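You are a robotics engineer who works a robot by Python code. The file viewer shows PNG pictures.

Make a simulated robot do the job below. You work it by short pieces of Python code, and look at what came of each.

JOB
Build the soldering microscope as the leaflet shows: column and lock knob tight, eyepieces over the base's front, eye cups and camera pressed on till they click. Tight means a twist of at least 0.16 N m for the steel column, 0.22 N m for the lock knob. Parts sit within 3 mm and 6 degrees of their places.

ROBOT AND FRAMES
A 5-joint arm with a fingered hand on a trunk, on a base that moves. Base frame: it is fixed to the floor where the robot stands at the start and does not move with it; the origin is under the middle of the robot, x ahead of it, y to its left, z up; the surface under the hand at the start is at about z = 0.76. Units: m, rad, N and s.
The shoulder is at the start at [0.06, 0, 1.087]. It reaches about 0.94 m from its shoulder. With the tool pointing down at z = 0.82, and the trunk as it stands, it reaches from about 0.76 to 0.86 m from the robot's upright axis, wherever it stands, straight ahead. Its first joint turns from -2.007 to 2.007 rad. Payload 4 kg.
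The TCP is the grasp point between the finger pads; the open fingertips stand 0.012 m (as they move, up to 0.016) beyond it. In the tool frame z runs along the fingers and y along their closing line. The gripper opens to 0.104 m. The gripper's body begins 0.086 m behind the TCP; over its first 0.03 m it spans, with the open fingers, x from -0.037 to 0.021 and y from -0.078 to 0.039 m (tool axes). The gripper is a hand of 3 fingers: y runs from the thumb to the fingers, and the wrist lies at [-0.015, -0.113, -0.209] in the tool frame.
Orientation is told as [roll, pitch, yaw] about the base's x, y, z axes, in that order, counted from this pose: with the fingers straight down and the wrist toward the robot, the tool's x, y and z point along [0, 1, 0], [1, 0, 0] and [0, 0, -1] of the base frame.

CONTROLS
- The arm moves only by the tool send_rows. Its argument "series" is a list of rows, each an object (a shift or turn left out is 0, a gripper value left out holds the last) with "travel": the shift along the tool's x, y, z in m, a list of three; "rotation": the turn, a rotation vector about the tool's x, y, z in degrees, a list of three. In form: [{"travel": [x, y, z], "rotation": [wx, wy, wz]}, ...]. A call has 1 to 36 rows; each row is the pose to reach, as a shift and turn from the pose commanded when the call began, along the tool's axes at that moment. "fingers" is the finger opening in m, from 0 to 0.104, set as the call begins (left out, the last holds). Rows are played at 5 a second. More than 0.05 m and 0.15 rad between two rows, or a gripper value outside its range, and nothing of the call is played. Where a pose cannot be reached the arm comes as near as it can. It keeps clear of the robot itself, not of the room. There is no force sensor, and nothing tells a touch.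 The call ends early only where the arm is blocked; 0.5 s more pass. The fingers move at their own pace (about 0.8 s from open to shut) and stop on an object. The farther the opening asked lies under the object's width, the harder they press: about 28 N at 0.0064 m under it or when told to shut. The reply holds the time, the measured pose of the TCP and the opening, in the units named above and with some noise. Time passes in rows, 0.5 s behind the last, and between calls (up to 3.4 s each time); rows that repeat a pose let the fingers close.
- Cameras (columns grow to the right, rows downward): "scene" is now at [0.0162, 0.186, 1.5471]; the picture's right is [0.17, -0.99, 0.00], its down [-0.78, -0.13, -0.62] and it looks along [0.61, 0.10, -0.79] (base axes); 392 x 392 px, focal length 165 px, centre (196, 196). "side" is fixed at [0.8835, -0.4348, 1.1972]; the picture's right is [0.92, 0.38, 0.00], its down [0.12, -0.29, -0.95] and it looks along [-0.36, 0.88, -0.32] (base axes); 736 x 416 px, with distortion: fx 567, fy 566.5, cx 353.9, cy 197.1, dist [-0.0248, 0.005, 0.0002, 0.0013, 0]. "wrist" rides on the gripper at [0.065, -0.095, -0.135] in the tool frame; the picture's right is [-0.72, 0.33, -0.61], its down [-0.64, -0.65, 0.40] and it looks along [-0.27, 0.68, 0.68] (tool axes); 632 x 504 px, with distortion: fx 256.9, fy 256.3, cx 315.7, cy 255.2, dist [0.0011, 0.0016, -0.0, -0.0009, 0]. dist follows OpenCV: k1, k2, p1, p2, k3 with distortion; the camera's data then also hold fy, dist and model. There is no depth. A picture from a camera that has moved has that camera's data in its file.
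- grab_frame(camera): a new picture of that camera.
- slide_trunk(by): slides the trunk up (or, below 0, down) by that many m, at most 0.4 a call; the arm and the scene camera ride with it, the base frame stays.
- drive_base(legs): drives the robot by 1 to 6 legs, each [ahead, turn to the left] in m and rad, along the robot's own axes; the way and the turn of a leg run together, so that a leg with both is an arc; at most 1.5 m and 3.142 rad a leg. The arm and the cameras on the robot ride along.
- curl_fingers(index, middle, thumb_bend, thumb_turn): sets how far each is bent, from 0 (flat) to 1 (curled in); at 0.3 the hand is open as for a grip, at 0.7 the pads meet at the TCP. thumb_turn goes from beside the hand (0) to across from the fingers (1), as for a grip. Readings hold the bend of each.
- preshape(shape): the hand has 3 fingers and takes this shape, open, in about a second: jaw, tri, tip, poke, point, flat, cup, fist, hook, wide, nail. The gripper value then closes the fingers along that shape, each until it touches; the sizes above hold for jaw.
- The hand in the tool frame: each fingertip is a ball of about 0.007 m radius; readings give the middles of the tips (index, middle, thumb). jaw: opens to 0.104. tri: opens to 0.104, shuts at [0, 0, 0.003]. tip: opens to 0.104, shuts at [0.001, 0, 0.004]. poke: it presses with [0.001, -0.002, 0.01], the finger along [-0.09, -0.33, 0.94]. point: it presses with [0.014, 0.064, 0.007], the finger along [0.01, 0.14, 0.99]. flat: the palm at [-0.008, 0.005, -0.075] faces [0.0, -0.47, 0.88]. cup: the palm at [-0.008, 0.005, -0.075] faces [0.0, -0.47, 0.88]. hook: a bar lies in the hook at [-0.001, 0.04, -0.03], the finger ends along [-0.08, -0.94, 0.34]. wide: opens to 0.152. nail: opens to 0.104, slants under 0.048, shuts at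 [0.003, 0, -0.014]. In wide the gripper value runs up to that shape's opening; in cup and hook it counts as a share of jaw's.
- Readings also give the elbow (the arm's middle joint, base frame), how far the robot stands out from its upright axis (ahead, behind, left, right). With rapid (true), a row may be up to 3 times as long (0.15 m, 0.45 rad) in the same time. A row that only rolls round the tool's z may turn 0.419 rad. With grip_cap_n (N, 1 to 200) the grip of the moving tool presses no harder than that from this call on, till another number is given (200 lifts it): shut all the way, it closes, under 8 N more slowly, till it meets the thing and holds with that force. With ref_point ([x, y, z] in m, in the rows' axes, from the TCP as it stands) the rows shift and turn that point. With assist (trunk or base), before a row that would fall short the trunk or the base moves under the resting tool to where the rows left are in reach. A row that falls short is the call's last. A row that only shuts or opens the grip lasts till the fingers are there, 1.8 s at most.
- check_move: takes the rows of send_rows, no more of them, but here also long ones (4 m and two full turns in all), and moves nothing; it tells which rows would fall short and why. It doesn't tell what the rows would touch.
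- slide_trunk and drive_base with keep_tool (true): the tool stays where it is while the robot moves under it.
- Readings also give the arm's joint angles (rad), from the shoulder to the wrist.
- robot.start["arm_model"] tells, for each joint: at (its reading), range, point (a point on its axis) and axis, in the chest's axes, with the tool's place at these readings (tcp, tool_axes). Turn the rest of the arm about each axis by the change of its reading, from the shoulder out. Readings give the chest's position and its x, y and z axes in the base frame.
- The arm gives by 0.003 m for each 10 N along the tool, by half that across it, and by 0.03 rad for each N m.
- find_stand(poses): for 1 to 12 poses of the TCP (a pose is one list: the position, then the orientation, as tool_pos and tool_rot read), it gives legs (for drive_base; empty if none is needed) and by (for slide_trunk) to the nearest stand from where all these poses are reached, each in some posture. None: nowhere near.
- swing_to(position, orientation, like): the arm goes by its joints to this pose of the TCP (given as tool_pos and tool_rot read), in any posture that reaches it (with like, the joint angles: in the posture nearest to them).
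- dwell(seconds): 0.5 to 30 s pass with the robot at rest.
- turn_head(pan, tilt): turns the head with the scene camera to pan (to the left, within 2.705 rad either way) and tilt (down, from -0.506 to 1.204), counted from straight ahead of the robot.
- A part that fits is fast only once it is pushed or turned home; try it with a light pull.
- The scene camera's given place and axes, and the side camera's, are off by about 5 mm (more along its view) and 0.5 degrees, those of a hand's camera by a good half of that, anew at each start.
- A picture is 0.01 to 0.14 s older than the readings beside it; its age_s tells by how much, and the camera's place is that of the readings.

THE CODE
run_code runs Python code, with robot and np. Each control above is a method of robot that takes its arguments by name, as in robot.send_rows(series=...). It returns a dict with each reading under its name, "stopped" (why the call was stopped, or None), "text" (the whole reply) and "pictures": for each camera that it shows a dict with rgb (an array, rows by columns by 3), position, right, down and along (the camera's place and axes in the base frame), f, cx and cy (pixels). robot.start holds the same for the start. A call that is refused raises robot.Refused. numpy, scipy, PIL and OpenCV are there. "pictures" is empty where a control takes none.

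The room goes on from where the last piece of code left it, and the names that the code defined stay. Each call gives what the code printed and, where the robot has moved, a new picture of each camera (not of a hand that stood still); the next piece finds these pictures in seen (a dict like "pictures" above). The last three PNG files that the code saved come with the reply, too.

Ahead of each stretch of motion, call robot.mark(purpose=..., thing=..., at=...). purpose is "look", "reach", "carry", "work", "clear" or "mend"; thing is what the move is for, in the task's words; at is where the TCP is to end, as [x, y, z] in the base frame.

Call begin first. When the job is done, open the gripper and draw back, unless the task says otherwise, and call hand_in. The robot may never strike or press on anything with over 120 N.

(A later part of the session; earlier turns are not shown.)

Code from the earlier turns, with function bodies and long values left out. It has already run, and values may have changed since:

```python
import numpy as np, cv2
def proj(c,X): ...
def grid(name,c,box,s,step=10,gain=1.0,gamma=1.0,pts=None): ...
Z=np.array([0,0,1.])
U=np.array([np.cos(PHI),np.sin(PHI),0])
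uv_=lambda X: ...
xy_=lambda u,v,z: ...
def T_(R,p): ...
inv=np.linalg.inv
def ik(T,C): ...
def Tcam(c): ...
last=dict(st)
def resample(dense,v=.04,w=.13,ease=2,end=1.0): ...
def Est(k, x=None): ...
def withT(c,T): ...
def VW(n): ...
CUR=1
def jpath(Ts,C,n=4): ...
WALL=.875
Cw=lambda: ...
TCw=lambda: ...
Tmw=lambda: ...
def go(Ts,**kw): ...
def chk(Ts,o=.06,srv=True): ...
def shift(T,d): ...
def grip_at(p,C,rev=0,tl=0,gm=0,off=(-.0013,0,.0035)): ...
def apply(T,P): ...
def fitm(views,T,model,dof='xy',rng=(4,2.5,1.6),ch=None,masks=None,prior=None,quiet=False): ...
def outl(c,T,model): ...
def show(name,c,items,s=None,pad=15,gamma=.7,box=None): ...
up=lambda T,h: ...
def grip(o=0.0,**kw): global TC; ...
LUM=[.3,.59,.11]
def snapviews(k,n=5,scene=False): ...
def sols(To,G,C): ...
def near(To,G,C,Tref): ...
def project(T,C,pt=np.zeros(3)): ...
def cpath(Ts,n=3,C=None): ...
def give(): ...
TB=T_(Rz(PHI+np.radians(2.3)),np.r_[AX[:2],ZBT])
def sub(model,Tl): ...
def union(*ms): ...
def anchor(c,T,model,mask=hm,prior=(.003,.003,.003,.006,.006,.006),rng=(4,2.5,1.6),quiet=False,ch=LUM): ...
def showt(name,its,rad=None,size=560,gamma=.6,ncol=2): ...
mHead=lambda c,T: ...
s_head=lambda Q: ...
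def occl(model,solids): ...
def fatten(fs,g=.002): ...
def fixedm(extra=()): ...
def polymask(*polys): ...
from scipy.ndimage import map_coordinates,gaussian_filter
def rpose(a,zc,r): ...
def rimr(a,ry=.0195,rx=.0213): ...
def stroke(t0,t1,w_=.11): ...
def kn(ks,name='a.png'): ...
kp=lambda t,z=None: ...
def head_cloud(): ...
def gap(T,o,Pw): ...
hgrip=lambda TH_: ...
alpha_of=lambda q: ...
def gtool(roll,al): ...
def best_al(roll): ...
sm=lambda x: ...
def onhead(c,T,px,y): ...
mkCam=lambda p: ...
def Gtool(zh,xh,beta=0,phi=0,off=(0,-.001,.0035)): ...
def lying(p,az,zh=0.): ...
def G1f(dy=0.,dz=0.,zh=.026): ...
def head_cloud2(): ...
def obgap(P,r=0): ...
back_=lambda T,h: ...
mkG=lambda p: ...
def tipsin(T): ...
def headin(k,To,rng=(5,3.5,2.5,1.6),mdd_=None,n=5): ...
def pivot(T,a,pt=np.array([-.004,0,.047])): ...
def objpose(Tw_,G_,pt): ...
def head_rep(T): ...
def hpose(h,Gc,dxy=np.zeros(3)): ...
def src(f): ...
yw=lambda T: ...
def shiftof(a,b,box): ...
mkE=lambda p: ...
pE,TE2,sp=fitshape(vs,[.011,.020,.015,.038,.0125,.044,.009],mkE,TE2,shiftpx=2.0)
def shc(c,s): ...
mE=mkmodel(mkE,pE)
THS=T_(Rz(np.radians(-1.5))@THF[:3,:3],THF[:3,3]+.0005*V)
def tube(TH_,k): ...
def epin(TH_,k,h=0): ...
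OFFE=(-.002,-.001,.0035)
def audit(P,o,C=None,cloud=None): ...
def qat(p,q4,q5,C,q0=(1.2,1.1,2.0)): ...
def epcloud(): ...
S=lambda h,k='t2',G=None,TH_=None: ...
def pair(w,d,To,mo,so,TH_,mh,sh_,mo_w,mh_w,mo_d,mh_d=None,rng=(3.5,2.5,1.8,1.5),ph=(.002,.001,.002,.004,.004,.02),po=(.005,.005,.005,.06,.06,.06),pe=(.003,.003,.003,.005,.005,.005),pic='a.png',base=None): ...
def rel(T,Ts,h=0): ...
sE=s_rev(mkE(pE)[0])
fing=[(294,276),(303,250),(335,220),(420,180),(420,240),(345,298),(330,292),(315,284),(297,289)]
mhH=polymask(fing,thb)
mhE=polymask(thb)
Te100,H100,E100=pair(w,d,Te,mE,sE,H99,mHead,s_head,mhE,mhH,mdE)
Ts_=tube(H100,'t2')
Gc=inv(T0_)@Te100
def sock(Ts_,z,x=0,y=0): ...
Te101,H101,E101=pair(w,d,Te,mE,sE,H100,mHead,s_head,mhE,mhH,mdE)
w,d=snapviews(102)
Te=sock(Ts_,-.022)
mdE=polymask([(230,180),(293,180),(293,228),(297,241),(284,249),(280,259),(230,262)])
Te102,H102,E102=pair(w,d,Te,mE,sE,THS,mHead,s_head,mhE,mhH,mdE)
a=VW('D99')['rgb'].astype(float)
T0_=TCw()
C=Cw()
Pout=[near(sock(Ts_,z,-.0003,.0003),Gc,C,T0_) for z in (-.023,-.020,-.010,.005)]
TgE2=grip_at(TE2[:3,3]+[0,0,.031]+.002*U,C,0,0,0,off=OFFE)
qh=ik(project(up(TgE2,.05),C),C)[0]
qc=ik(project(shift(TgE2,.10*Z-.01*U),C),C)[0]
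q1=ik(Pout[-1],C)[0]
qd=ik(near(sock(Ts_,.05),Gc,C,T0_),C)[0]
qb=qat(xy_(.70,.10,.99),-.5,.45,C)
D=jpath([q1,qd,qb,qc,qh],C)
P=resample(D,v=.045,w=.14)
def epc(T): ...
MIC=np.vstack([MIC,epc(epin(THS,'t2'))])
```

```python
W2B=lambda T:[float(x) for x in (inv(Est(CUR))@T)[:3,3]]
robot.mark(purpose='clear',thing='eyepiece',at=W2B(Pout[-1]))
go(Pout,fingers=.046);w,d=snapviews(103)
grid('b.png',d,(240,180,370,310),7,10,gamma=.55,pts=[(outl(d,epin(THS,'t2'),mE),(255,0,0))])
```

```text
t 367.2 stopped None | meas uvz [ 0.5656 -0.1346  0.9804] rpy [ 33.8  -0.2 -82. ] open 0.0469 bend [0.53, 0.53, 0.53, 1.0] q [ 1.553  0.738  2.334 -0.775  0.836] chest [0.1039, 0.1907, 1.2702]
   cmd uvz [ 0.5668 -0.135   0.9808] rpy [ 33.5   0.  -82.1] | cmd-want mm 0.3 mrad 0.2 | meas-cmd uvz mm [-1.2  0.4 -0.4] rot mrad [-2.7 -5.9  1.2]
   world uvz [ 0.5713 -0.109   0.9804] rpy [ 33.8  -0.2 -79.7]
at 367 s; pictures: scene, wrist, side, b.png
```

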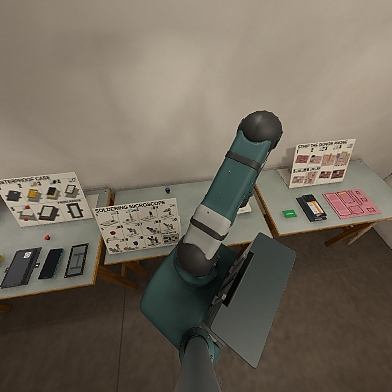

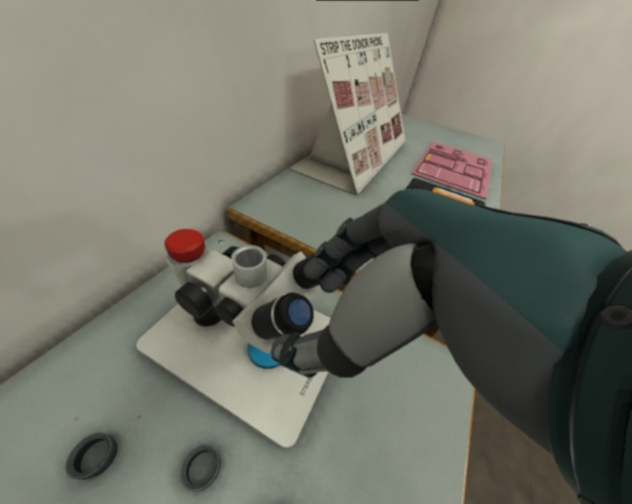

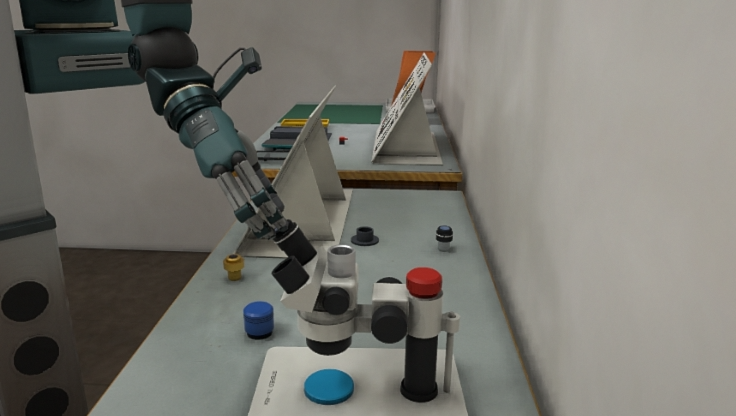

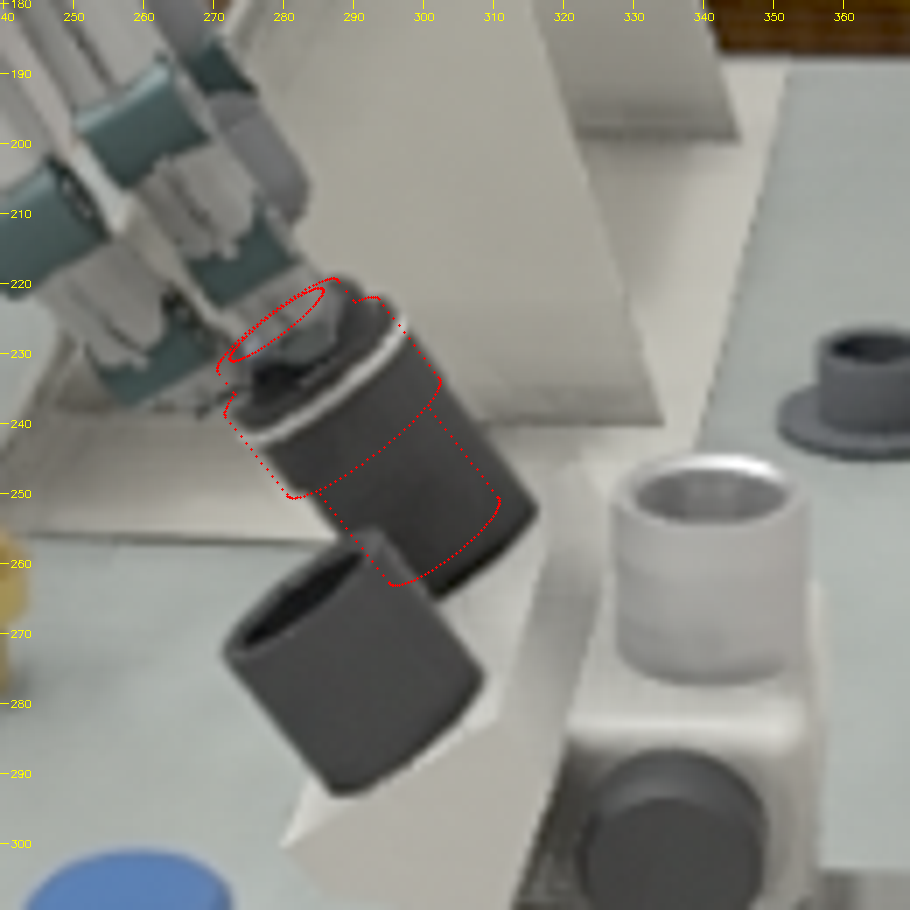

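```python
C=Cw();q1=ik(TCw(),C)[0]
TgE2=grip_at(TE2[:3,3]+[0,0,.031]+.002*U,C,0,0,-.06,off=OFFE);qh=ik(project(shift(TgE2,.05*Z-.002*U),C),C)[0];qc=ik(project(shift(TgE2,.10*Z-.015*U),C),C)[0]
D=jpath([q1,qd,qb,qc,qh],C);P=resample(D,v=.045,w=.14);audit(P[-6:]+[TgE2],.046);chk(P,.046)
robot.mark(purpose='reach',thing='eyepiece',at=W2B(TgE2))
go(P);w,d=snapviews(104)
TE2w=fitm([w],shift(TE2,.002*U),mE,'xy',ch=LUM,masks=[polymask([(268,345),(280,334),(325,325),(330,300),(420,200),(640,200),(640,510),(268,380)])])
show('a.png',w,[(TE2w,mE)],pad=50)
wl=np.array([xy_(WALL,.315,z) for z in np.linspace(.76,.95,40)])
grid('b.png',d,(390,140,500,270),7,10,gamma=.6,pts=[(proj(d,wl),(255,0,0))])
```

```text
u v z | leaflet wall mic parts table
[[759 196 945  93  66 271 207 172]
 [774 233 928  90  50 299 223 155]
 [785 271 909  88  39 329 241 136]
 [794 306 884  85  28 354 260 112]
 [801 314 859  79  21 354 259  86]
 [804 314 844  74  18 350 256  72]
 [806 314 794  52  16 339 238  22]]
rows 16 leaflet 0.074 wall 0.018 oop 0.0003 limit 0.18 q4min 1.58
every row is in reach
t 370.8 stopped None | meas uvz [0.8169 0.2759 0.8446] rpy [ 0.  -3.4  7.1] open 0.0465 bend [0.53, 0.53, 0.52, 1.0] q [ 0.634  1.189  1.573 -0.326 -0.002] chest [0.1048, 0.1908, 1.2706]
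   cmd uvz [0.8151 0.2784 0.8444] rpy [ 0.  -3.4  7. ] | cmd-want mm 0.0 mrad 0.3 | meas-cmd uvz mm [ 1.8 -2.5  0.2] rot mrad [-0.3 -0.   1.6]
   world uvz [0.8058 0.3112 0.8446] rpy [ 0.  -3.4  9.4]
fit xy moved [-1.1 -0.4] bias [-0.] med res 0.16 n [308] -> uvz [0.8043 0.3112 0.7598] axis [0. 0. 1.]
a.png box (184, 255, 337, 400) s 5
at 371 s; pictures: scene, wrist, side, a.png, b.png
```

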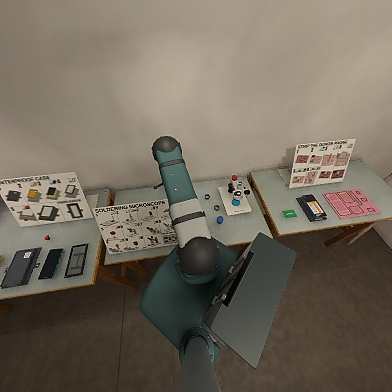

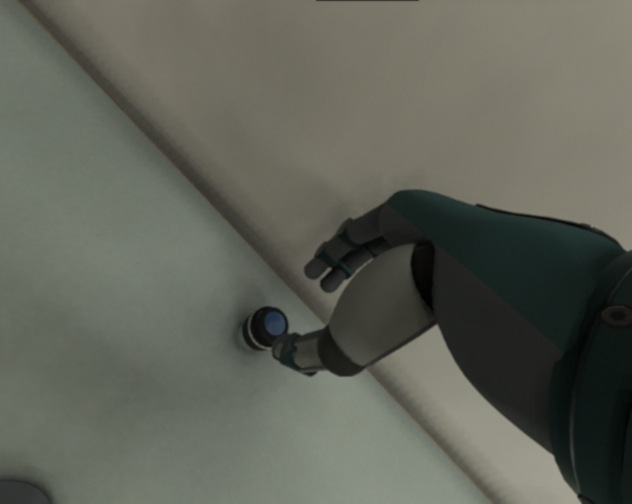

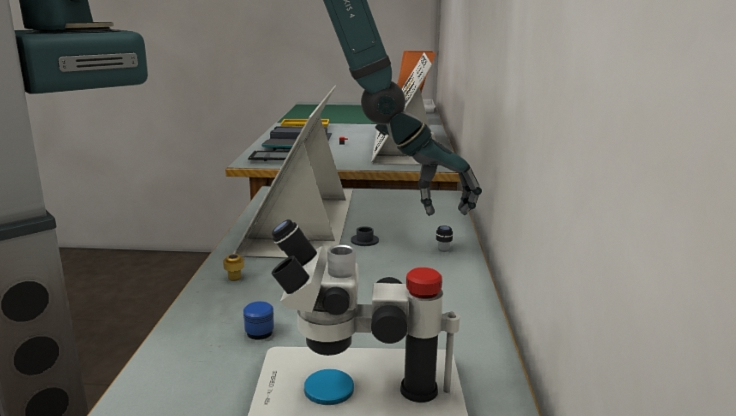

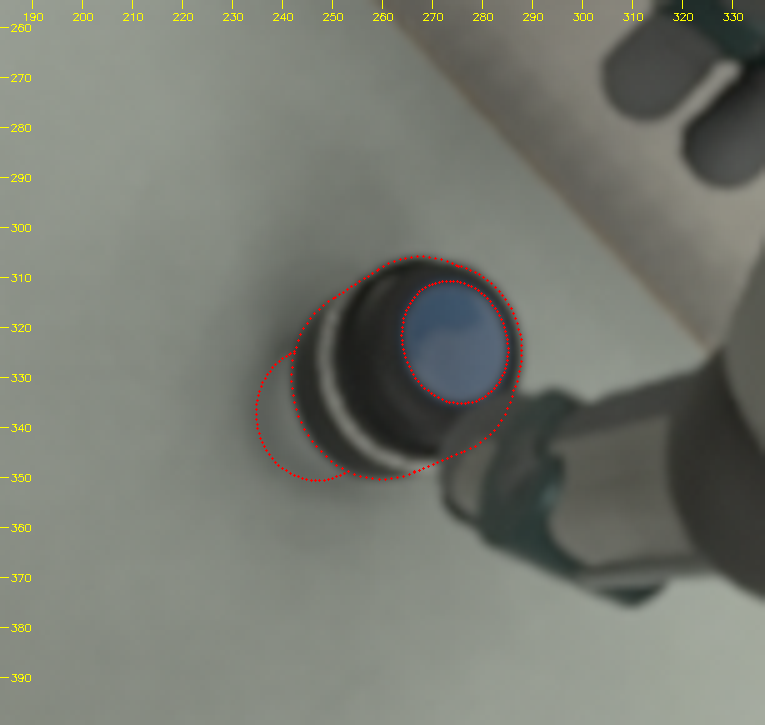

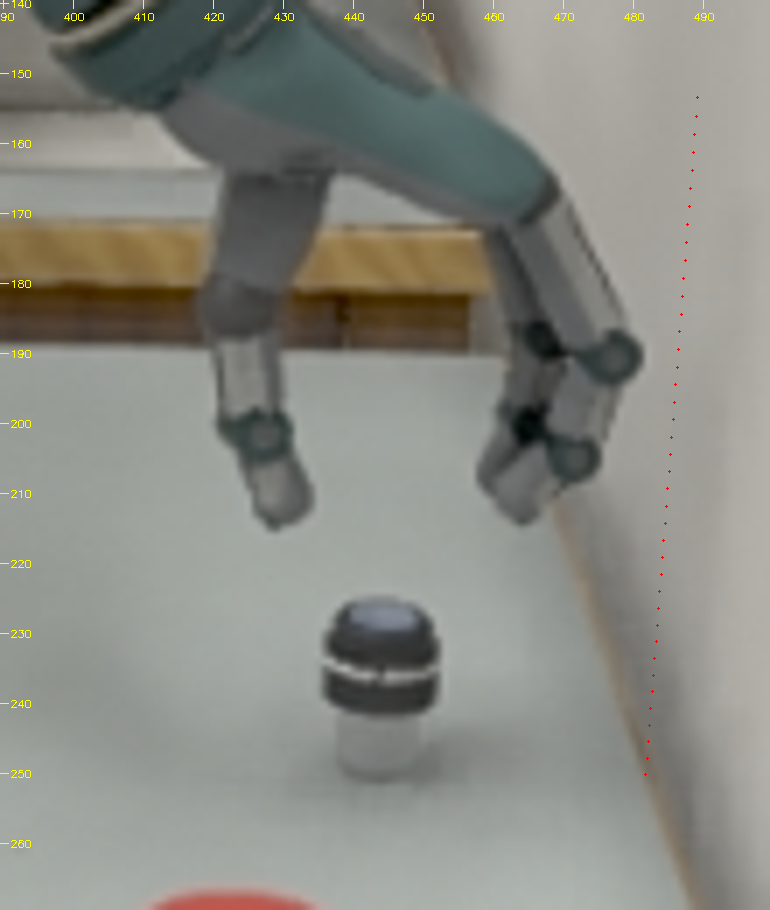

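```python
C=Cw();T0_=TCw();bias=Tmw()[:3,3]-T0_[:3,3]
TgE2=grip_at(TE2w[:3,3]+[0,0,.030]-.4*bias*[1,1,0],C,0,0,-.06,off=OFFE)
P=resample(cpath([T0_,project(up(TgE2,.025),C),TgE2],2),v=.018,ease=1)
go(P);w,d=snapviews(105)
T105=fitm([w],TE2w,mE,'xy',ch=LUM);e=apply(inv(Tmw()),apply(T105,[0,0,.0305]));print('ep in tool',np.round(1000*e,1))
grid('a.png',d,(410,190,490,270),11,10,gamma=.6)
```

```text
t 372.0 stopped None | meas uvz [0.8135 0.278  0.7938] rpy [ 0.1 -3.4  7. ] open 0.0465 bend [0.53, 0.53, 0.52, 1.0] q [ 0.632  1.325  1.475 -0.365  0.002] chest [0.1047, 0.1908, 1.2706]
   cmd uvz [0.8154 0.2788 0.7932] rpy [-0.  -3.4  7.1] | cmd-want mm 0.3 mrad 0.2 | meas-cmd uvz mm [-2.  -0.9  0.6] rot mrad [ 1.9  1.6 -0.6]
   world uvz [0.8023 0.3132 0.7938] rpy [ 0.1 -3.4  9.3]
fit xy moved [-0.7  0.9] bias [-0.14] med res 0.14 n [360] -> uvz [0.8036 0.3121 0.7598] axis [0. 0. 1.]
ep in tool [-1.3  0.9  3.5]
at 372 s; pictures: scene, wrist, side, a.png
```

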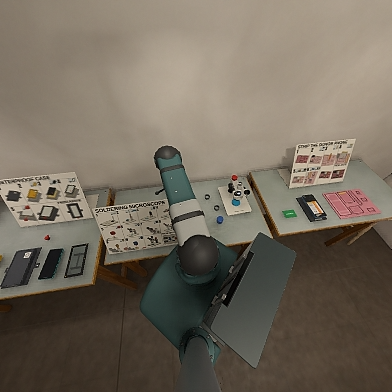

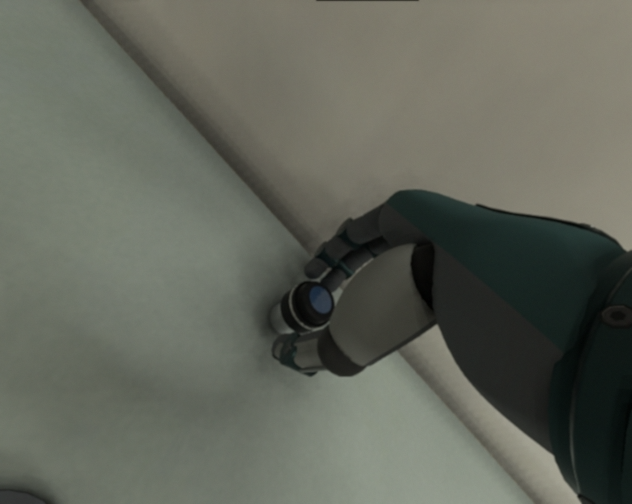

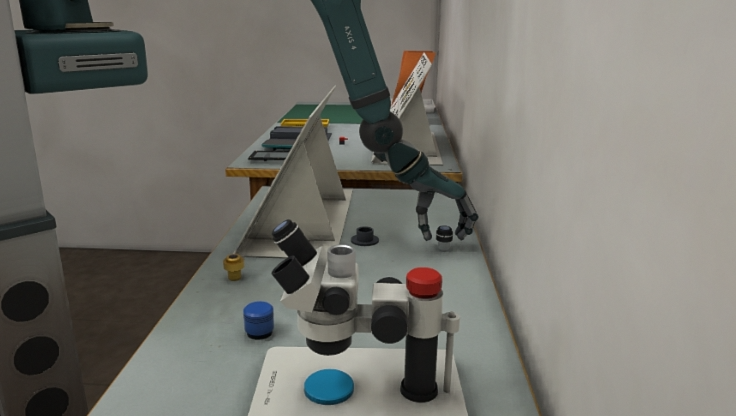

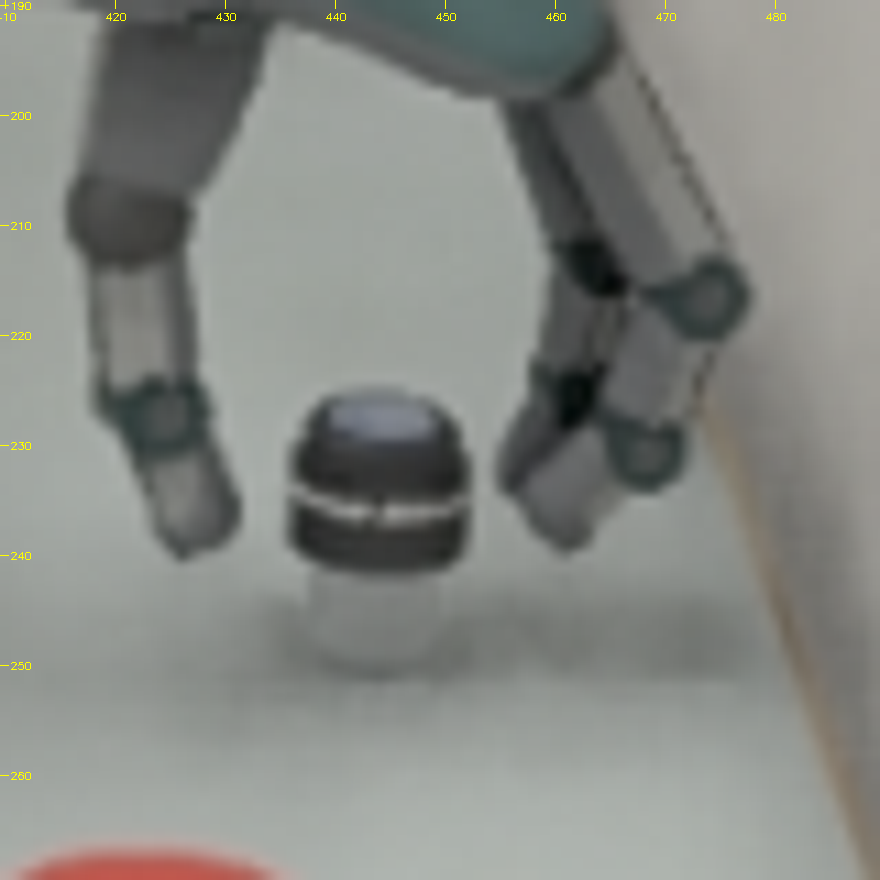

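```python
grip(0.0,grip_cap_n=14)
Tg=TCw();P=[Tg]*2+[project(shift(Tg,h*Z-.1*h*U),C) for h in (.004,.012,.025)]
robot.mark(purpose='carry',thing='eyepiece',at=W2B(epin(THS,'t1')))
go(P);print(last['fingertips']);w,d=snapviews(106)
Te106=fitm([w],shift(T105,.025*Z-.0025*U),mE,'xyzab',ch=LUM,prior=[.002,.002,.002,.05,.05],masks=[mhE])
Td=fitm([d],Te106,mE,'xzb',ch=LUM,masks=[polymask([(449,205),(470,205),(470,232),(449,232)])])
G2=inv(Tmw())@Te106;print('in tool',np.round(1000*apply(G2,[0,0,.0305]),1),np.round(G2[:3,2],3))
showt('a.png',[(w,[(Te106,mE)]),(d,[(Td,mE)])])
```

```text
t 373.7 stopped None | meas uvz [0.8134 0.2779 0.7938] rpy [ 0.1 -3.4  7. ] open 0.0275 bend [0.6, 0.6, 0.6, 1.0] q [ 0.632  1.325  1.477 -0.365  0.002] chest [0.1046, 0.1907, 1.2706]
   tips [[0.0056, 0.0211, 0.0024], [-0.011, 0.0192, 0.0033], [0.0, -0.0189, 0.0023]]
t 375.2 stopped None | meas uvz [0.8105 0.279  0.8175] rpy [ 0.2 -3.5  6.9] open 0.0268 bend [0.61, 0.61, 0.6, 1.0] q [ 0.63   1.251  1.546 -0.363  0.002] chest [0.1046, 0.1908, 1.2706]
   cmd uvz [0.8127 0.2789 0.8184] rpy [ 0.  -3.4  7.1] | cmd-want mm 0.3 mrad 0.2 | meas-cmd uvz mm [-2.2  0.1 -0.9] rot mrad [ 3.2 -0.7 -2.2]
   world uvz [0.7993 0.3141 0.8175] rpy [ 0.2 -3.5  9.2]
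[[0.0063, 0.0206, 0.0023], [-0.011, 0.0202, 0.004], [-0.0005, -0.0191, 0.002]]
fit xyzab moved [ 1.6  1.6 -2.5 21.9 -6.5] bias [0.] med res 0.17 n [288] -> uvz [0.8027 0.3137 0.7823] axis [-0.007 -0.022  1.   ]
fit xzb moved [-3.9  3.6 -2.6] bias [0.] med res 0.19 n [365] -> uvz [0.7988 0.3137 0.7859] axis [-0.009 -0.022  1.   ]
in tool [-1.6  2.7  4.9] [-0.017  0.051 -0.999]
at 375 s; pictures: scene, wrist, side, a.png
```

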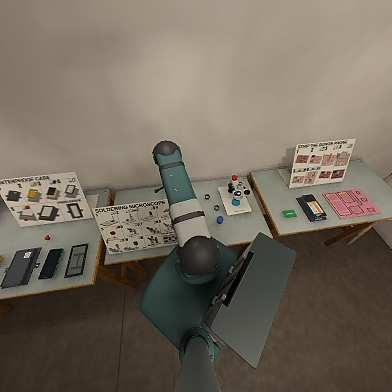

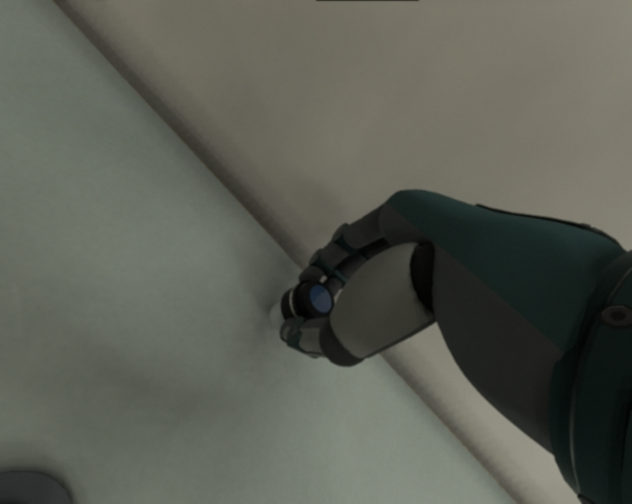

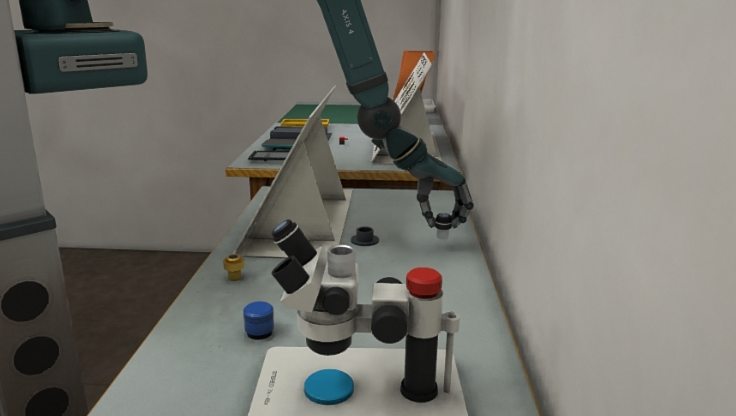

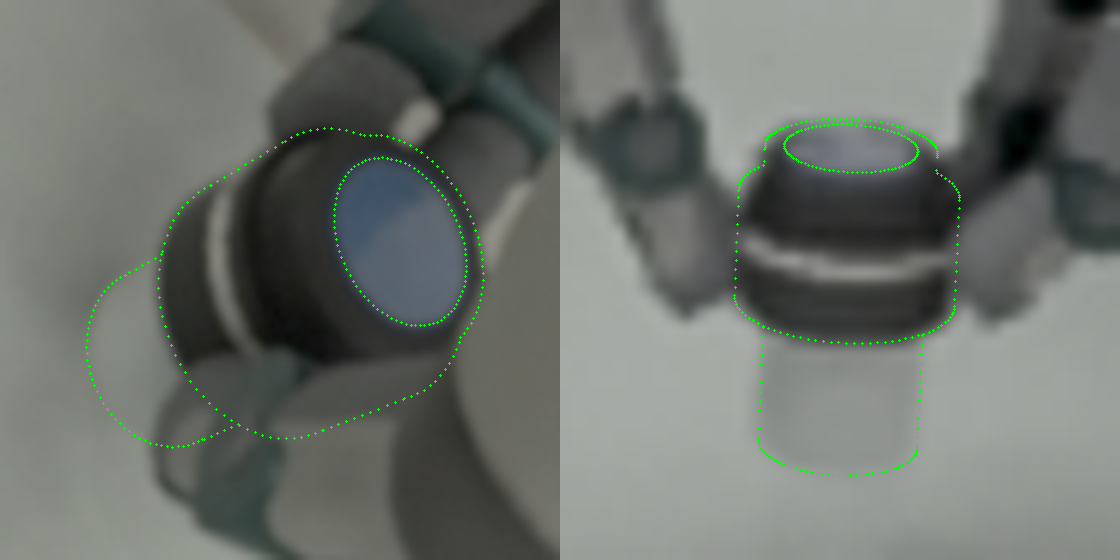

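```python
G2=shift(G2,[0,-.001,-.001])
HELD=(apply(G2,np.array([[0,0,.008],[0,0,.03]])),np.array([.014,.018]))
C=Cw();T0_=TCw();q0=ik(T0_,C)[0]
S=lambda h:sols(epin(THS,'t1',h)@T_(np.eye(3),[-.0008,0,0]),G2,C)[0]
qe=S(.029)[1];qd=S(.085)[1];print(np.round(qe,2),np.round(qd,2))
qa=ik(project(shift(T0_,.07*Z-.015*U),C),C)[0];qb=qat(xy_(.68,.05,1.02),-.55,.4,C)
D=jpath([q0,qa,qb,qd,qe],C);P=resample(D,v=.042,w=.13,end=.7);audit(P,.03);chk(P,.03)
```

```text
[ 1.64  0.81  2.25 -0.91  0.71] [ 1.69  0.63  2.37 -0.8   0.75]
u v z | leaflet wall mic parts table
[[ 800  314  832   65   27  346  254   32]
 [ 795  314  858   75   32  352  258   58]
 [ 789  289  889   80   38  341  242   89]
 [ 783  256  911   86   46  316  221  111]
 [ 775  222  931   89   55  291  202  131]
 [ 764  187  949   92   67  267  187  149]
 [ 750  153  966   98   82  243  178  166]
 [ 734  119  980  110  100  219  175  181]
 [ 716   85  993  127  120  189  178  194]
 [ 698   51 1004  147  142  156  187  204]
 [ 678   17 1012  169  166  124  196  213]
 [ 657  -17 1018  193  192   92  204  219]
 [ 636  -51 1022  217  215   64  209  224]
 [ 613  -85 1023  243  236   37  215  225]
 [ 589 -117 1023  269  259   18  219  226]
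 [ 564 -149 1021  294  283   28  227  224]
 [ 551 -171 1008  307  296   34  229  212]
 [ 563 -171  991  297  284   14  218  195]
 [ 568 -170  982  292  279    6  212  186]]
rows 19 leaflet 0.065 wall 0.027 oop 0.0003 limit 0.23 q4min 1.57
every row is in reach
at 375 s; pictures: scene, wrist, side
```

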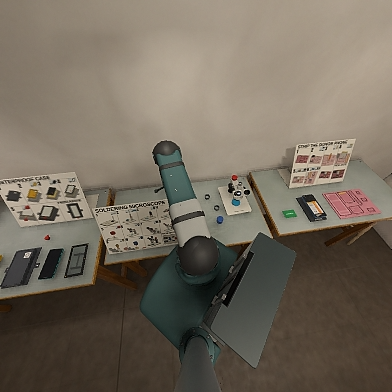

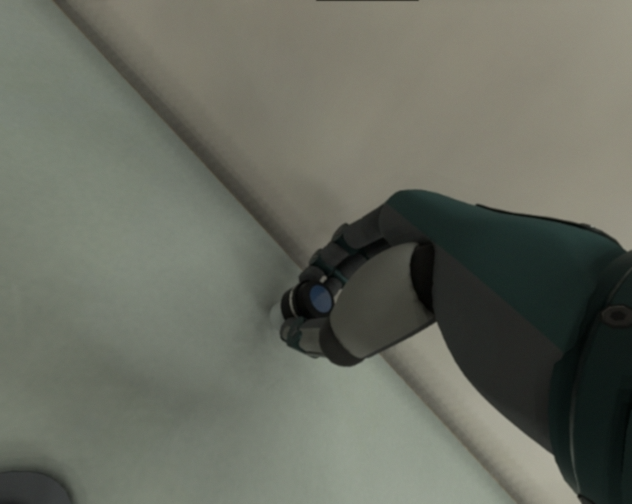

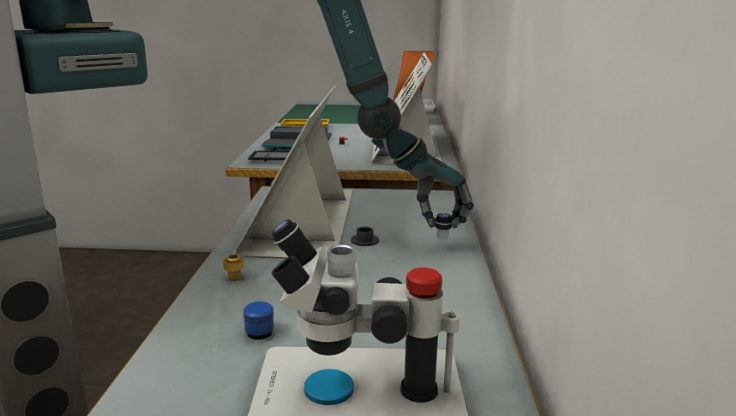

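```python
go(P);print(last['fingertips']);w,d=snapviews(107)
Te=Tmw()@G2
E2in=epin(THS,'t2');Le2=inv(THS)@E2in
def s_head1(Q): return s_head(Q)|sE(apply(inv(Le2),Q.reshape(-1,3)).reshape(Q.shape))
mHead1=union(occl(mHead,[(E2in,fatten(sE))]),occl(sub(mE,Le2),[(THS,s_head)]))
show('a.png',w,[(Te,mE),(THS,mHead1)],box=(190,230,400,420),s=5)
show('b.png',d,[(Te,mE),(THS,mHead1)],box=(220,190,370,310),s=7)
```

```text
t 379.6 stopped None | meas uvz [ 0.561  -0.1983  0.9839] rpy [ 33.6  -9.6 -82.9] open 0.0258 bend [0.61, 0.61, 0.61, 1.0] q [ 1.642  0.806  2.25  -0.895  0.716] chest [0.1047, 0.1907, 1.2706]
   cmd uvz [ 0.5598 -0.1954  0.9821] rpy [ 33.6  -9.7 -82.9] | cmd-want mm 0.2 mrad 0.2 | meas-cmd uvz mm [ 1.2 -2.9  1.8] rot mrad [2.3 0.9 0.2]
   world uvz [ 0.5694 -0.1729  0.9839] rpy [ 33.6  -9.6 -80.6]
[[0.0063, 0.0206, 0.0023], [-0.0109, 0.0188, 0.0034], [0.0009, -0.0186, 0.0029]]
a.png box (190, 230, 400, 420) s 5
b.png box (220, 190, 370, 310) s 7
at 380 s; pictures: scene, wrist, side, a.png, b.png
```

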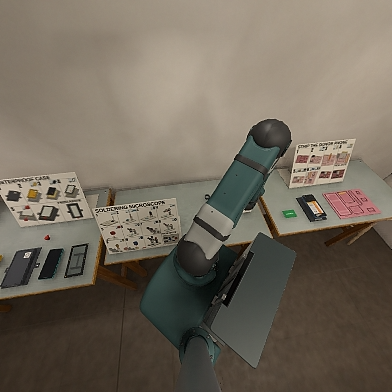

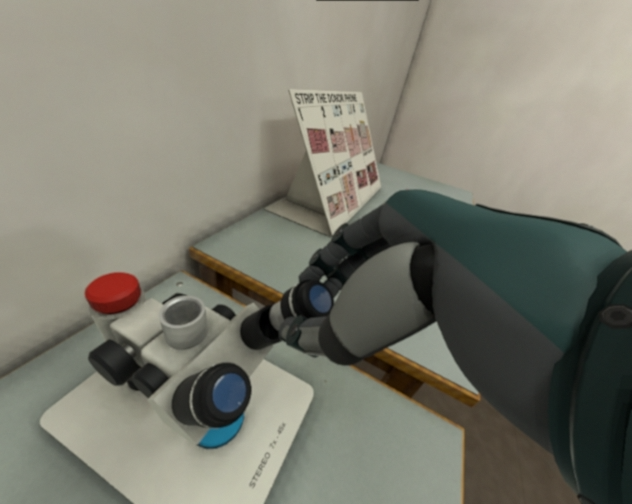

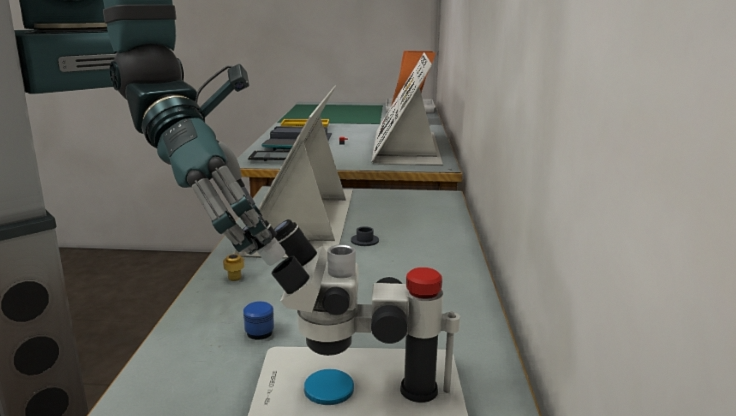

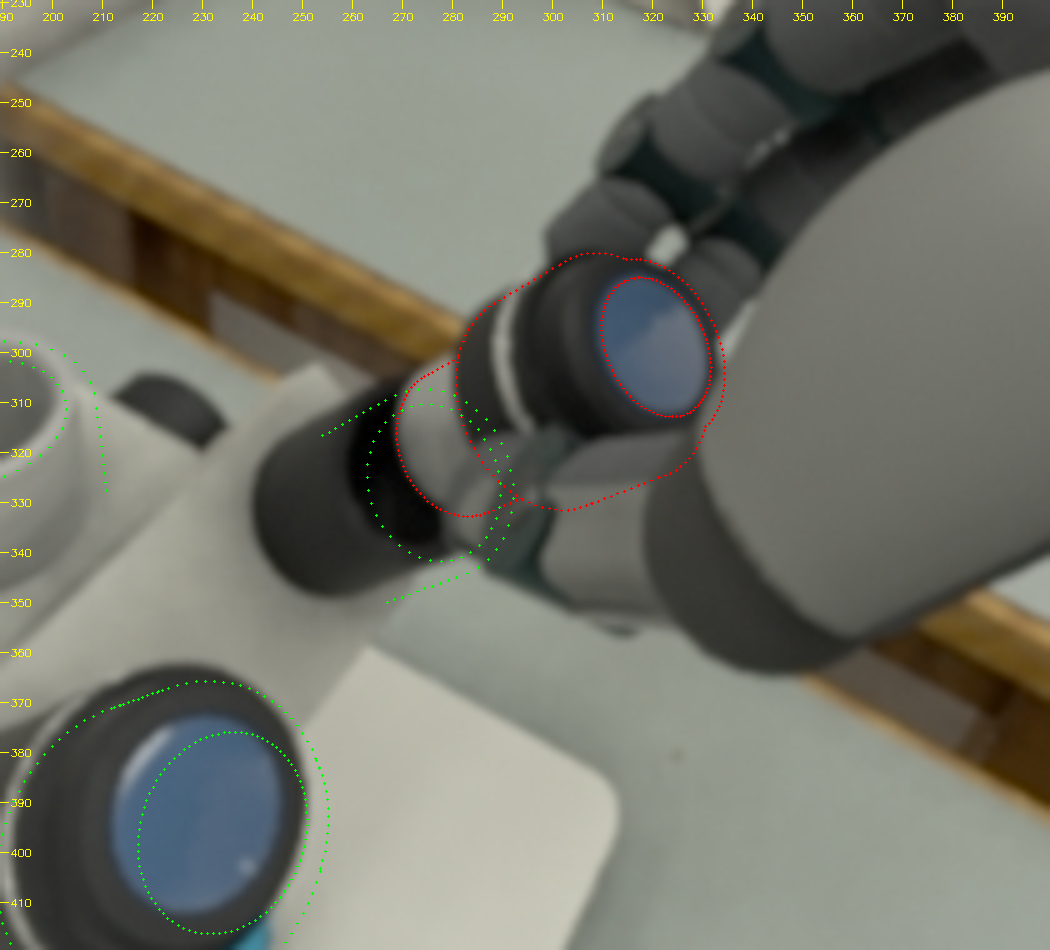

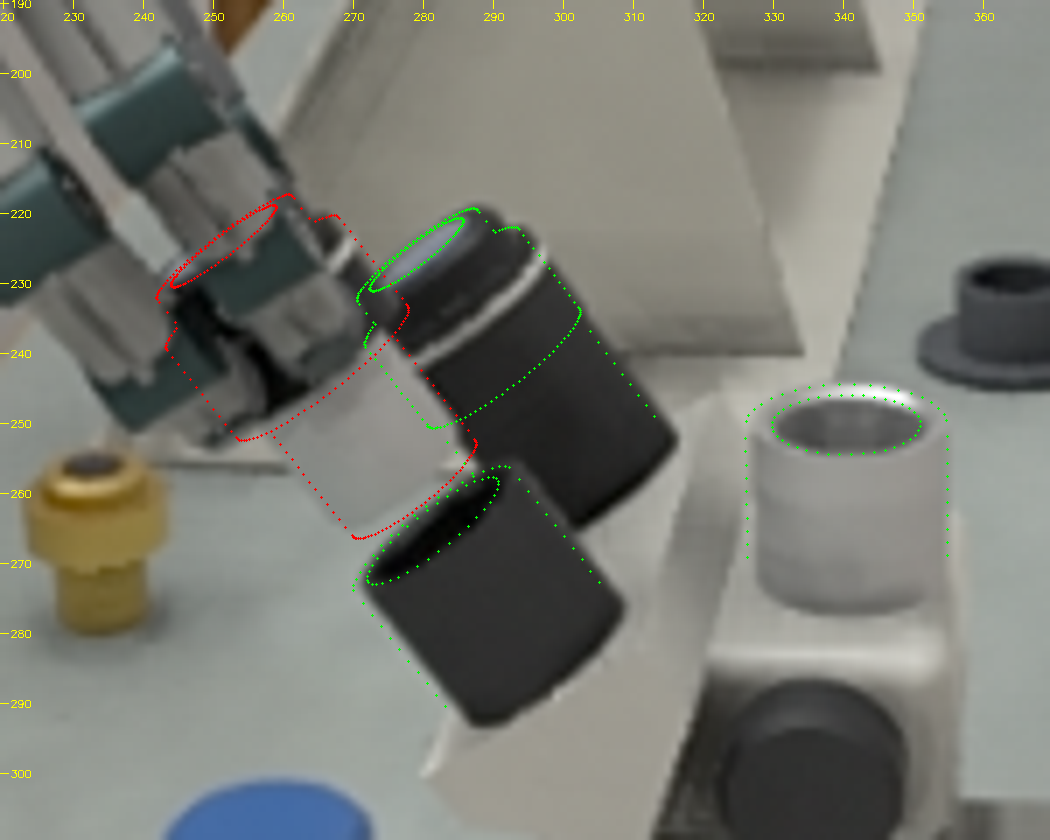

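```python
thb=[(275,335),(283,315),(300,312),(312,315),(328,313),(333,298),(345,276),(420,200),(640,200),(640,510),(440,510),(440,380),(275,375)]
mhH=polymask(fing,thb);mhE=polymask(thb)
mdE=polymask([(220,190),(266,190),(264,222),(271,238),(258,248),(254,258),(220,262)])
w_,E_=anchor(w,THS,mHead1,mask=mhH,rng=(7,5,3,2));Te=E_@Tmw()@G2
Te107,H107,E107=pair(w_,d,Te,mE,sE,THS,mHead1,s_head1,mhE,mhH,mdE);rel(Te107,tube(H107,'t1'));
```

```text
fit xyzabc moved [  2.9  -1.5   0.6   0.5 -10.8  30.6] bias [-0.] med res 0.37 n [297] -> uvz [ 0.5804 -0.1921  1.0115] axis [-0.011 -0.001  1.   ]
pair: cam [-0.   1.7  0.7 -0.2 -0.2 -5. ] obj [ 1.1  0.5  0.1 -9.6 -6.  -6.2] head [ 0.5  0.8 -0.   0.8  2.7 -3.4] bias [-0.03 -0.1 ] res [(300, 0.06), (142, 0.23), (257, 0.29), (396, 0.15)]
barrel vs ring [  0.4   1.3 -44. ] axis [ 0.003 -0.001  1.   ] yaw 180.3
   in socket frame mm [-0.6  2.   8.6] tilt [-0.003 -0.026]
at 380 s; pictures: a.png
```

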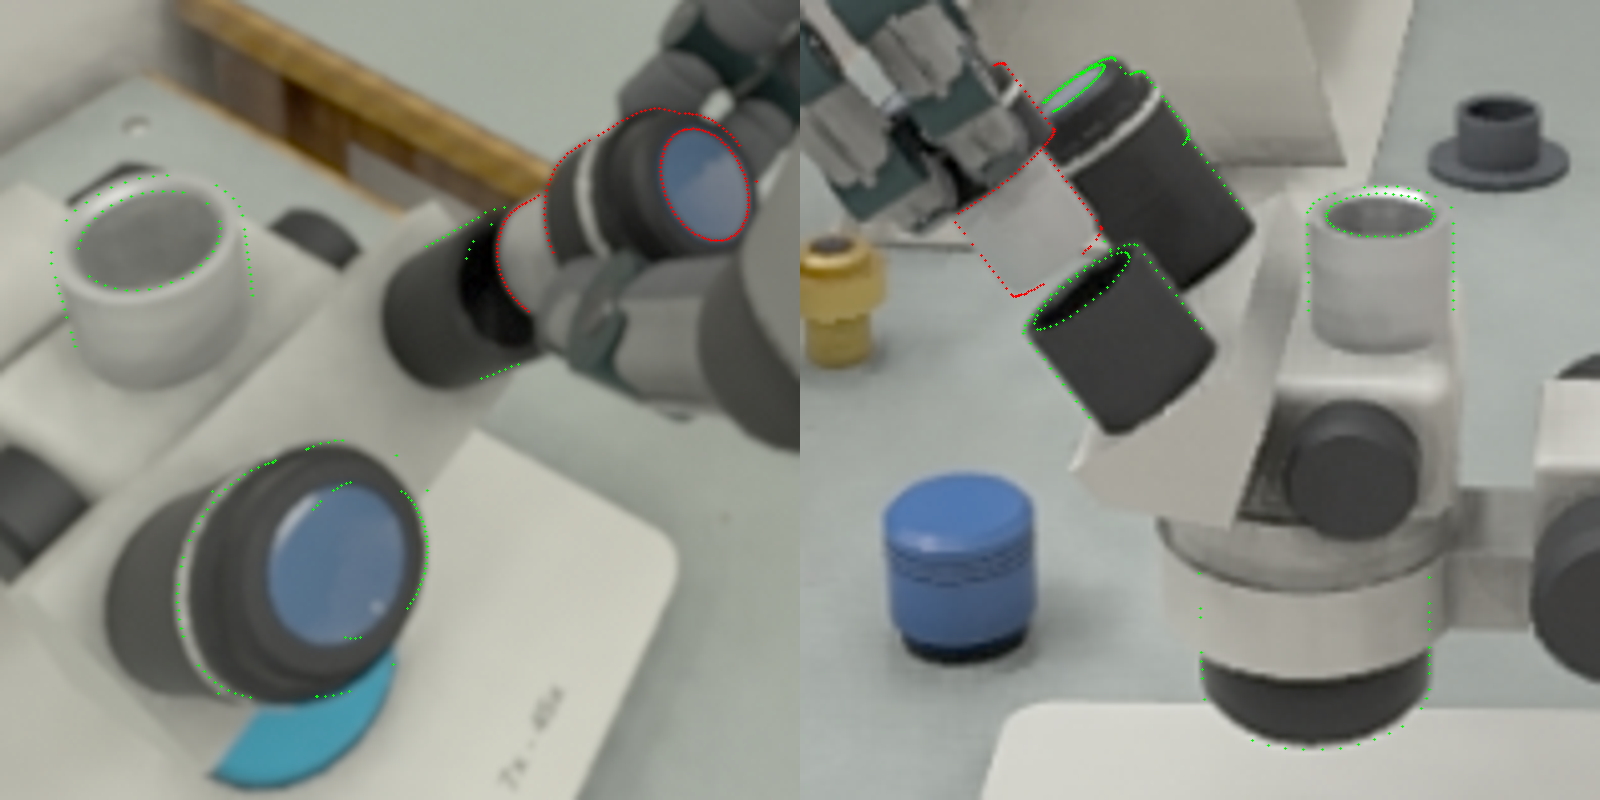

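```python
mFh=fixedm([(THS,fatten(s_head1))])
w_,E_=anchor(w,TB,mFh,mask=mhH,rng=(7,5,3,2));Te=E_@Tmw()@G2
mHead1=union(occl(mHead,[(E2in,fatten(sE))]),occl(sub(mE,Le2),[(THS,s_head)]))
Hw=fitm([w_],THS,mHead1,'xyzc',rng=(5,3,2,1.6),ch=LUM,masks=[mhH],prior=[.002,.002,.002,.02]);head_rep(Hw)
show('b.png',w_,[(TB,mFh),(Hw,mHead1)],box=(20,250,340,504),s=4)
Te107,H107,E107=pair(w_,d,Te,mE,sE,THS,mHead1,s_head1,mhE,mhH,mdE,rng=(5,3.5,2.5,1.8,1.5),pe=(.002,.002,.002,.003,.003,.003));rel(Te107,tube(H107,'t1'));
```

```text
fit xyzabc moved [ -1.4  -0.9  -1.4  -6.9 -19.5   4.6] bias [-0.] med res 0.19 n [184] -> uvz [ 0.5761 -0.1915  1.0095] axis [-0.019  0.007  1.   ]
fit xyzc moved [ 2.6  1.1  1.7 24.7] bias [-0.] med res 0.30 n [267] -> uvz [ 0.6355 -0.1397  0.8383] axis [0. 0. 1.]
barrel vs ring [  2.6   1.6 -42.3] axis [0. 0. 1.] yaw 181.9
b.png box (20, 250, 340, 504) s 4
pair: cam [-2.5  0.5 -0.3  2.   0.1 -8.3] obj [ -1.4  -0.9  -1.1 -13.4  -4.6  -8.4] head [ 0.7 -0.1  0.2 -3.3  1.6 11.9] bias [ 0.04 -0.49] res [(301, 0.09), (131, 0.18), (214, 0.33), (371, 0.19)]
barrel vs ring [  0.6   0.3 -43.8] axis [0.002 0.003 1.   ] yaw 181.2
   in socket frame mm [-1.2  2.1  8.8] tilt [-0.014 -0.015]
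at 380 s; pictures: b.png, a.png
```

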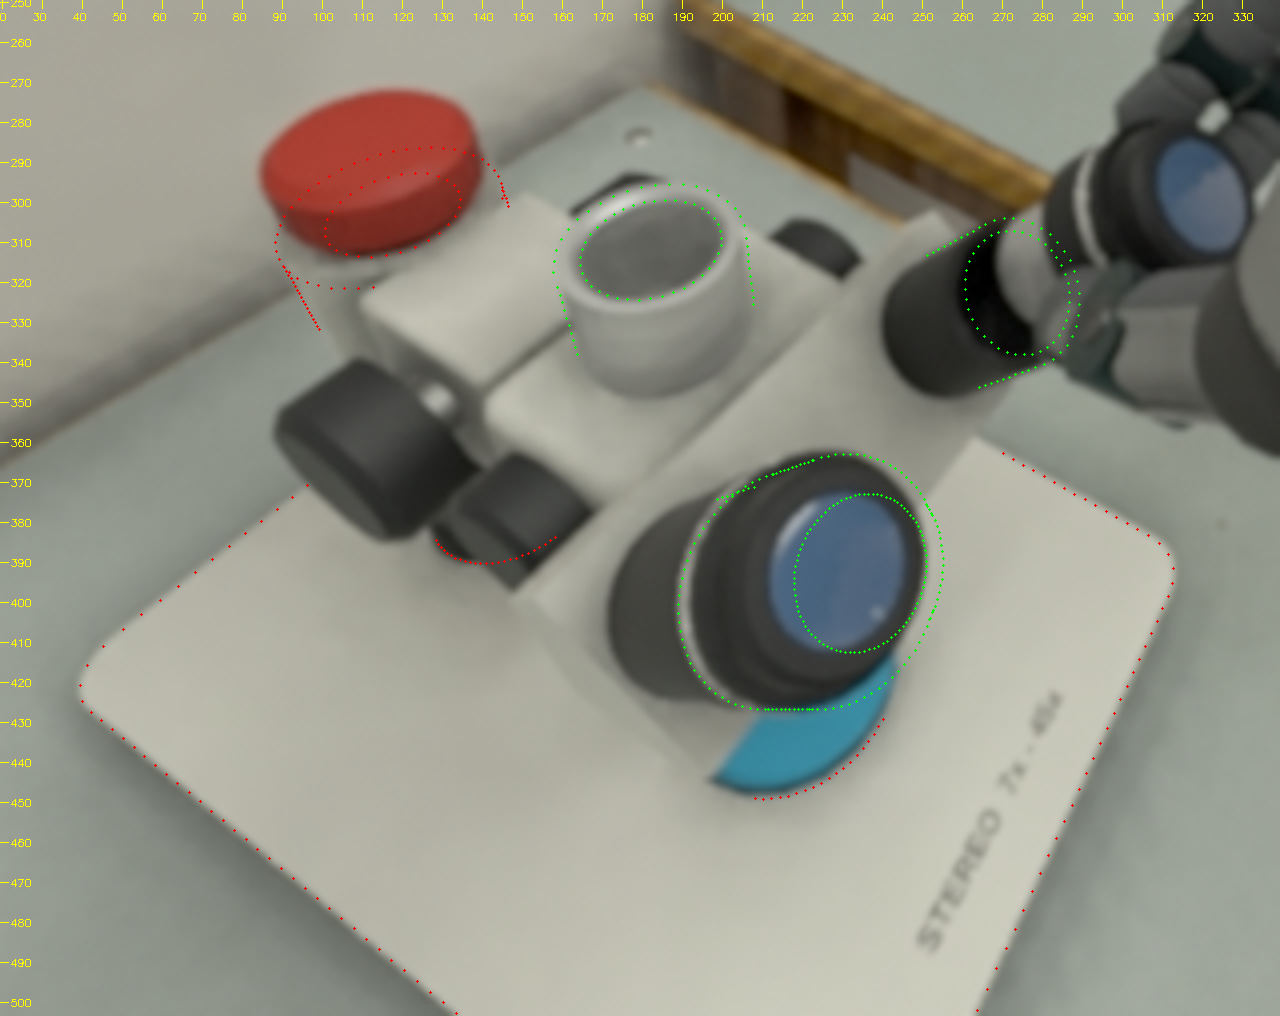

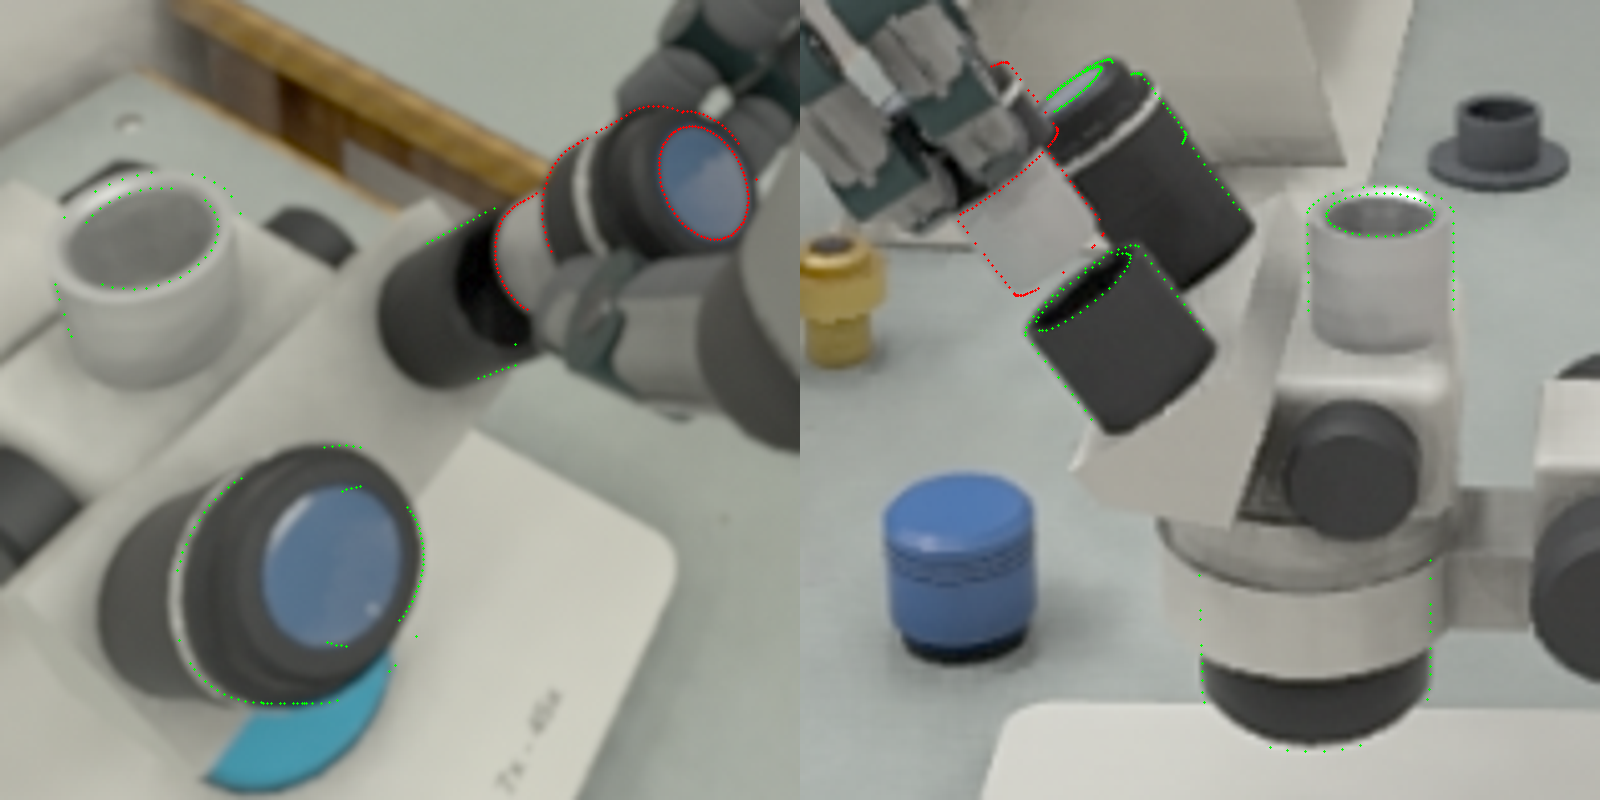

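```python
from scipy.ndimage import gaussian_filter
def coarse(c,T,model,mask,R=9,dep=None):
    M=model(c,T);X=apply(T,M[:,:3]);px=proj(c,X);t=proj(c,X+1e-4*M[:,3:]@T[:3,:3].T)-px;t/=np.linalg.norm(t,axis=1)[:,None]+1e-12;n=np.c_[-t[:,1],t[:,0]]
    ok=mask(px) if mask else np.ones(len(px),bool);px,n,X=px[ok],n[ok],X[ok]
    I=np.log(c['rgb'].astype(float)+20);gx=gaussian_filter(I,(1,1,0),order=(0,1,0));gy=gaussian_filter(I,(1,1,0),order=(1,0,0));best=[]
    for dx in np.arange(-R,R+.1,.5):
        for dy in np.arange(-R,R+.1,.5):
            co=[px[:,1]+dy,px[:,0]+dx];g=sum((map_coordinates(gx[...,k],co,order=1)*n[:,0]+map_coordinates(gy[...,k],co,order=1)*n[:,1])**2 for k in range(3));best.append((np.mean(g**.35),dx,dy))
    s,dx,dy=max(best);Tc_=Tcam(c);z=np.median(apply(inv(Tc_),X)[:,2]);E=T_(np.eye(3),-Tc_[:3,:3]@np.array([dx,dy,0])*z/c['f']);print('coarse px',dx,dy,'cam moves',np.round(1000*uv_(E[:3,3]),1))
    return withT(c,E@Tc_),E
w_,E_=coarse(w,THS,mHead1,mhH);Te=E_@Tmw()@G2
Te107,H107,E107=pair(w_,d,Te,mE,sE,THS,mHead1,s_head1,mhE,mhH,mdE,rng=(3,2.5,1.8,1.5));rel(Te107,tube(H107,'t1'));
```

```text
coarse px -5.0 -3.5 cam moves [-3.2 -0.3 -1.1]
pair: cam [ 0.5  1.7  1.1  1.3  2.2 -1.3] obj [ 1.2  1.2  1.2 -7.1 -1.9 -5.5] head [ 0.5  1.2 -0.2 -1.3  5.4 -0.5] bias [-0.11  0.02] res [(298, 0.1), (144, 0.18), (390, 0.15), (404, 0.14)]
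barrel vs ring [  0.2   1.6 -44.2] axis [0.005 0.001 1.   ] yaw 180.5
   in socket frame mm [-0.8  3.2  9.3] tilt [ 0.006 -0.006]
at 380 s; pictures: a.png
```

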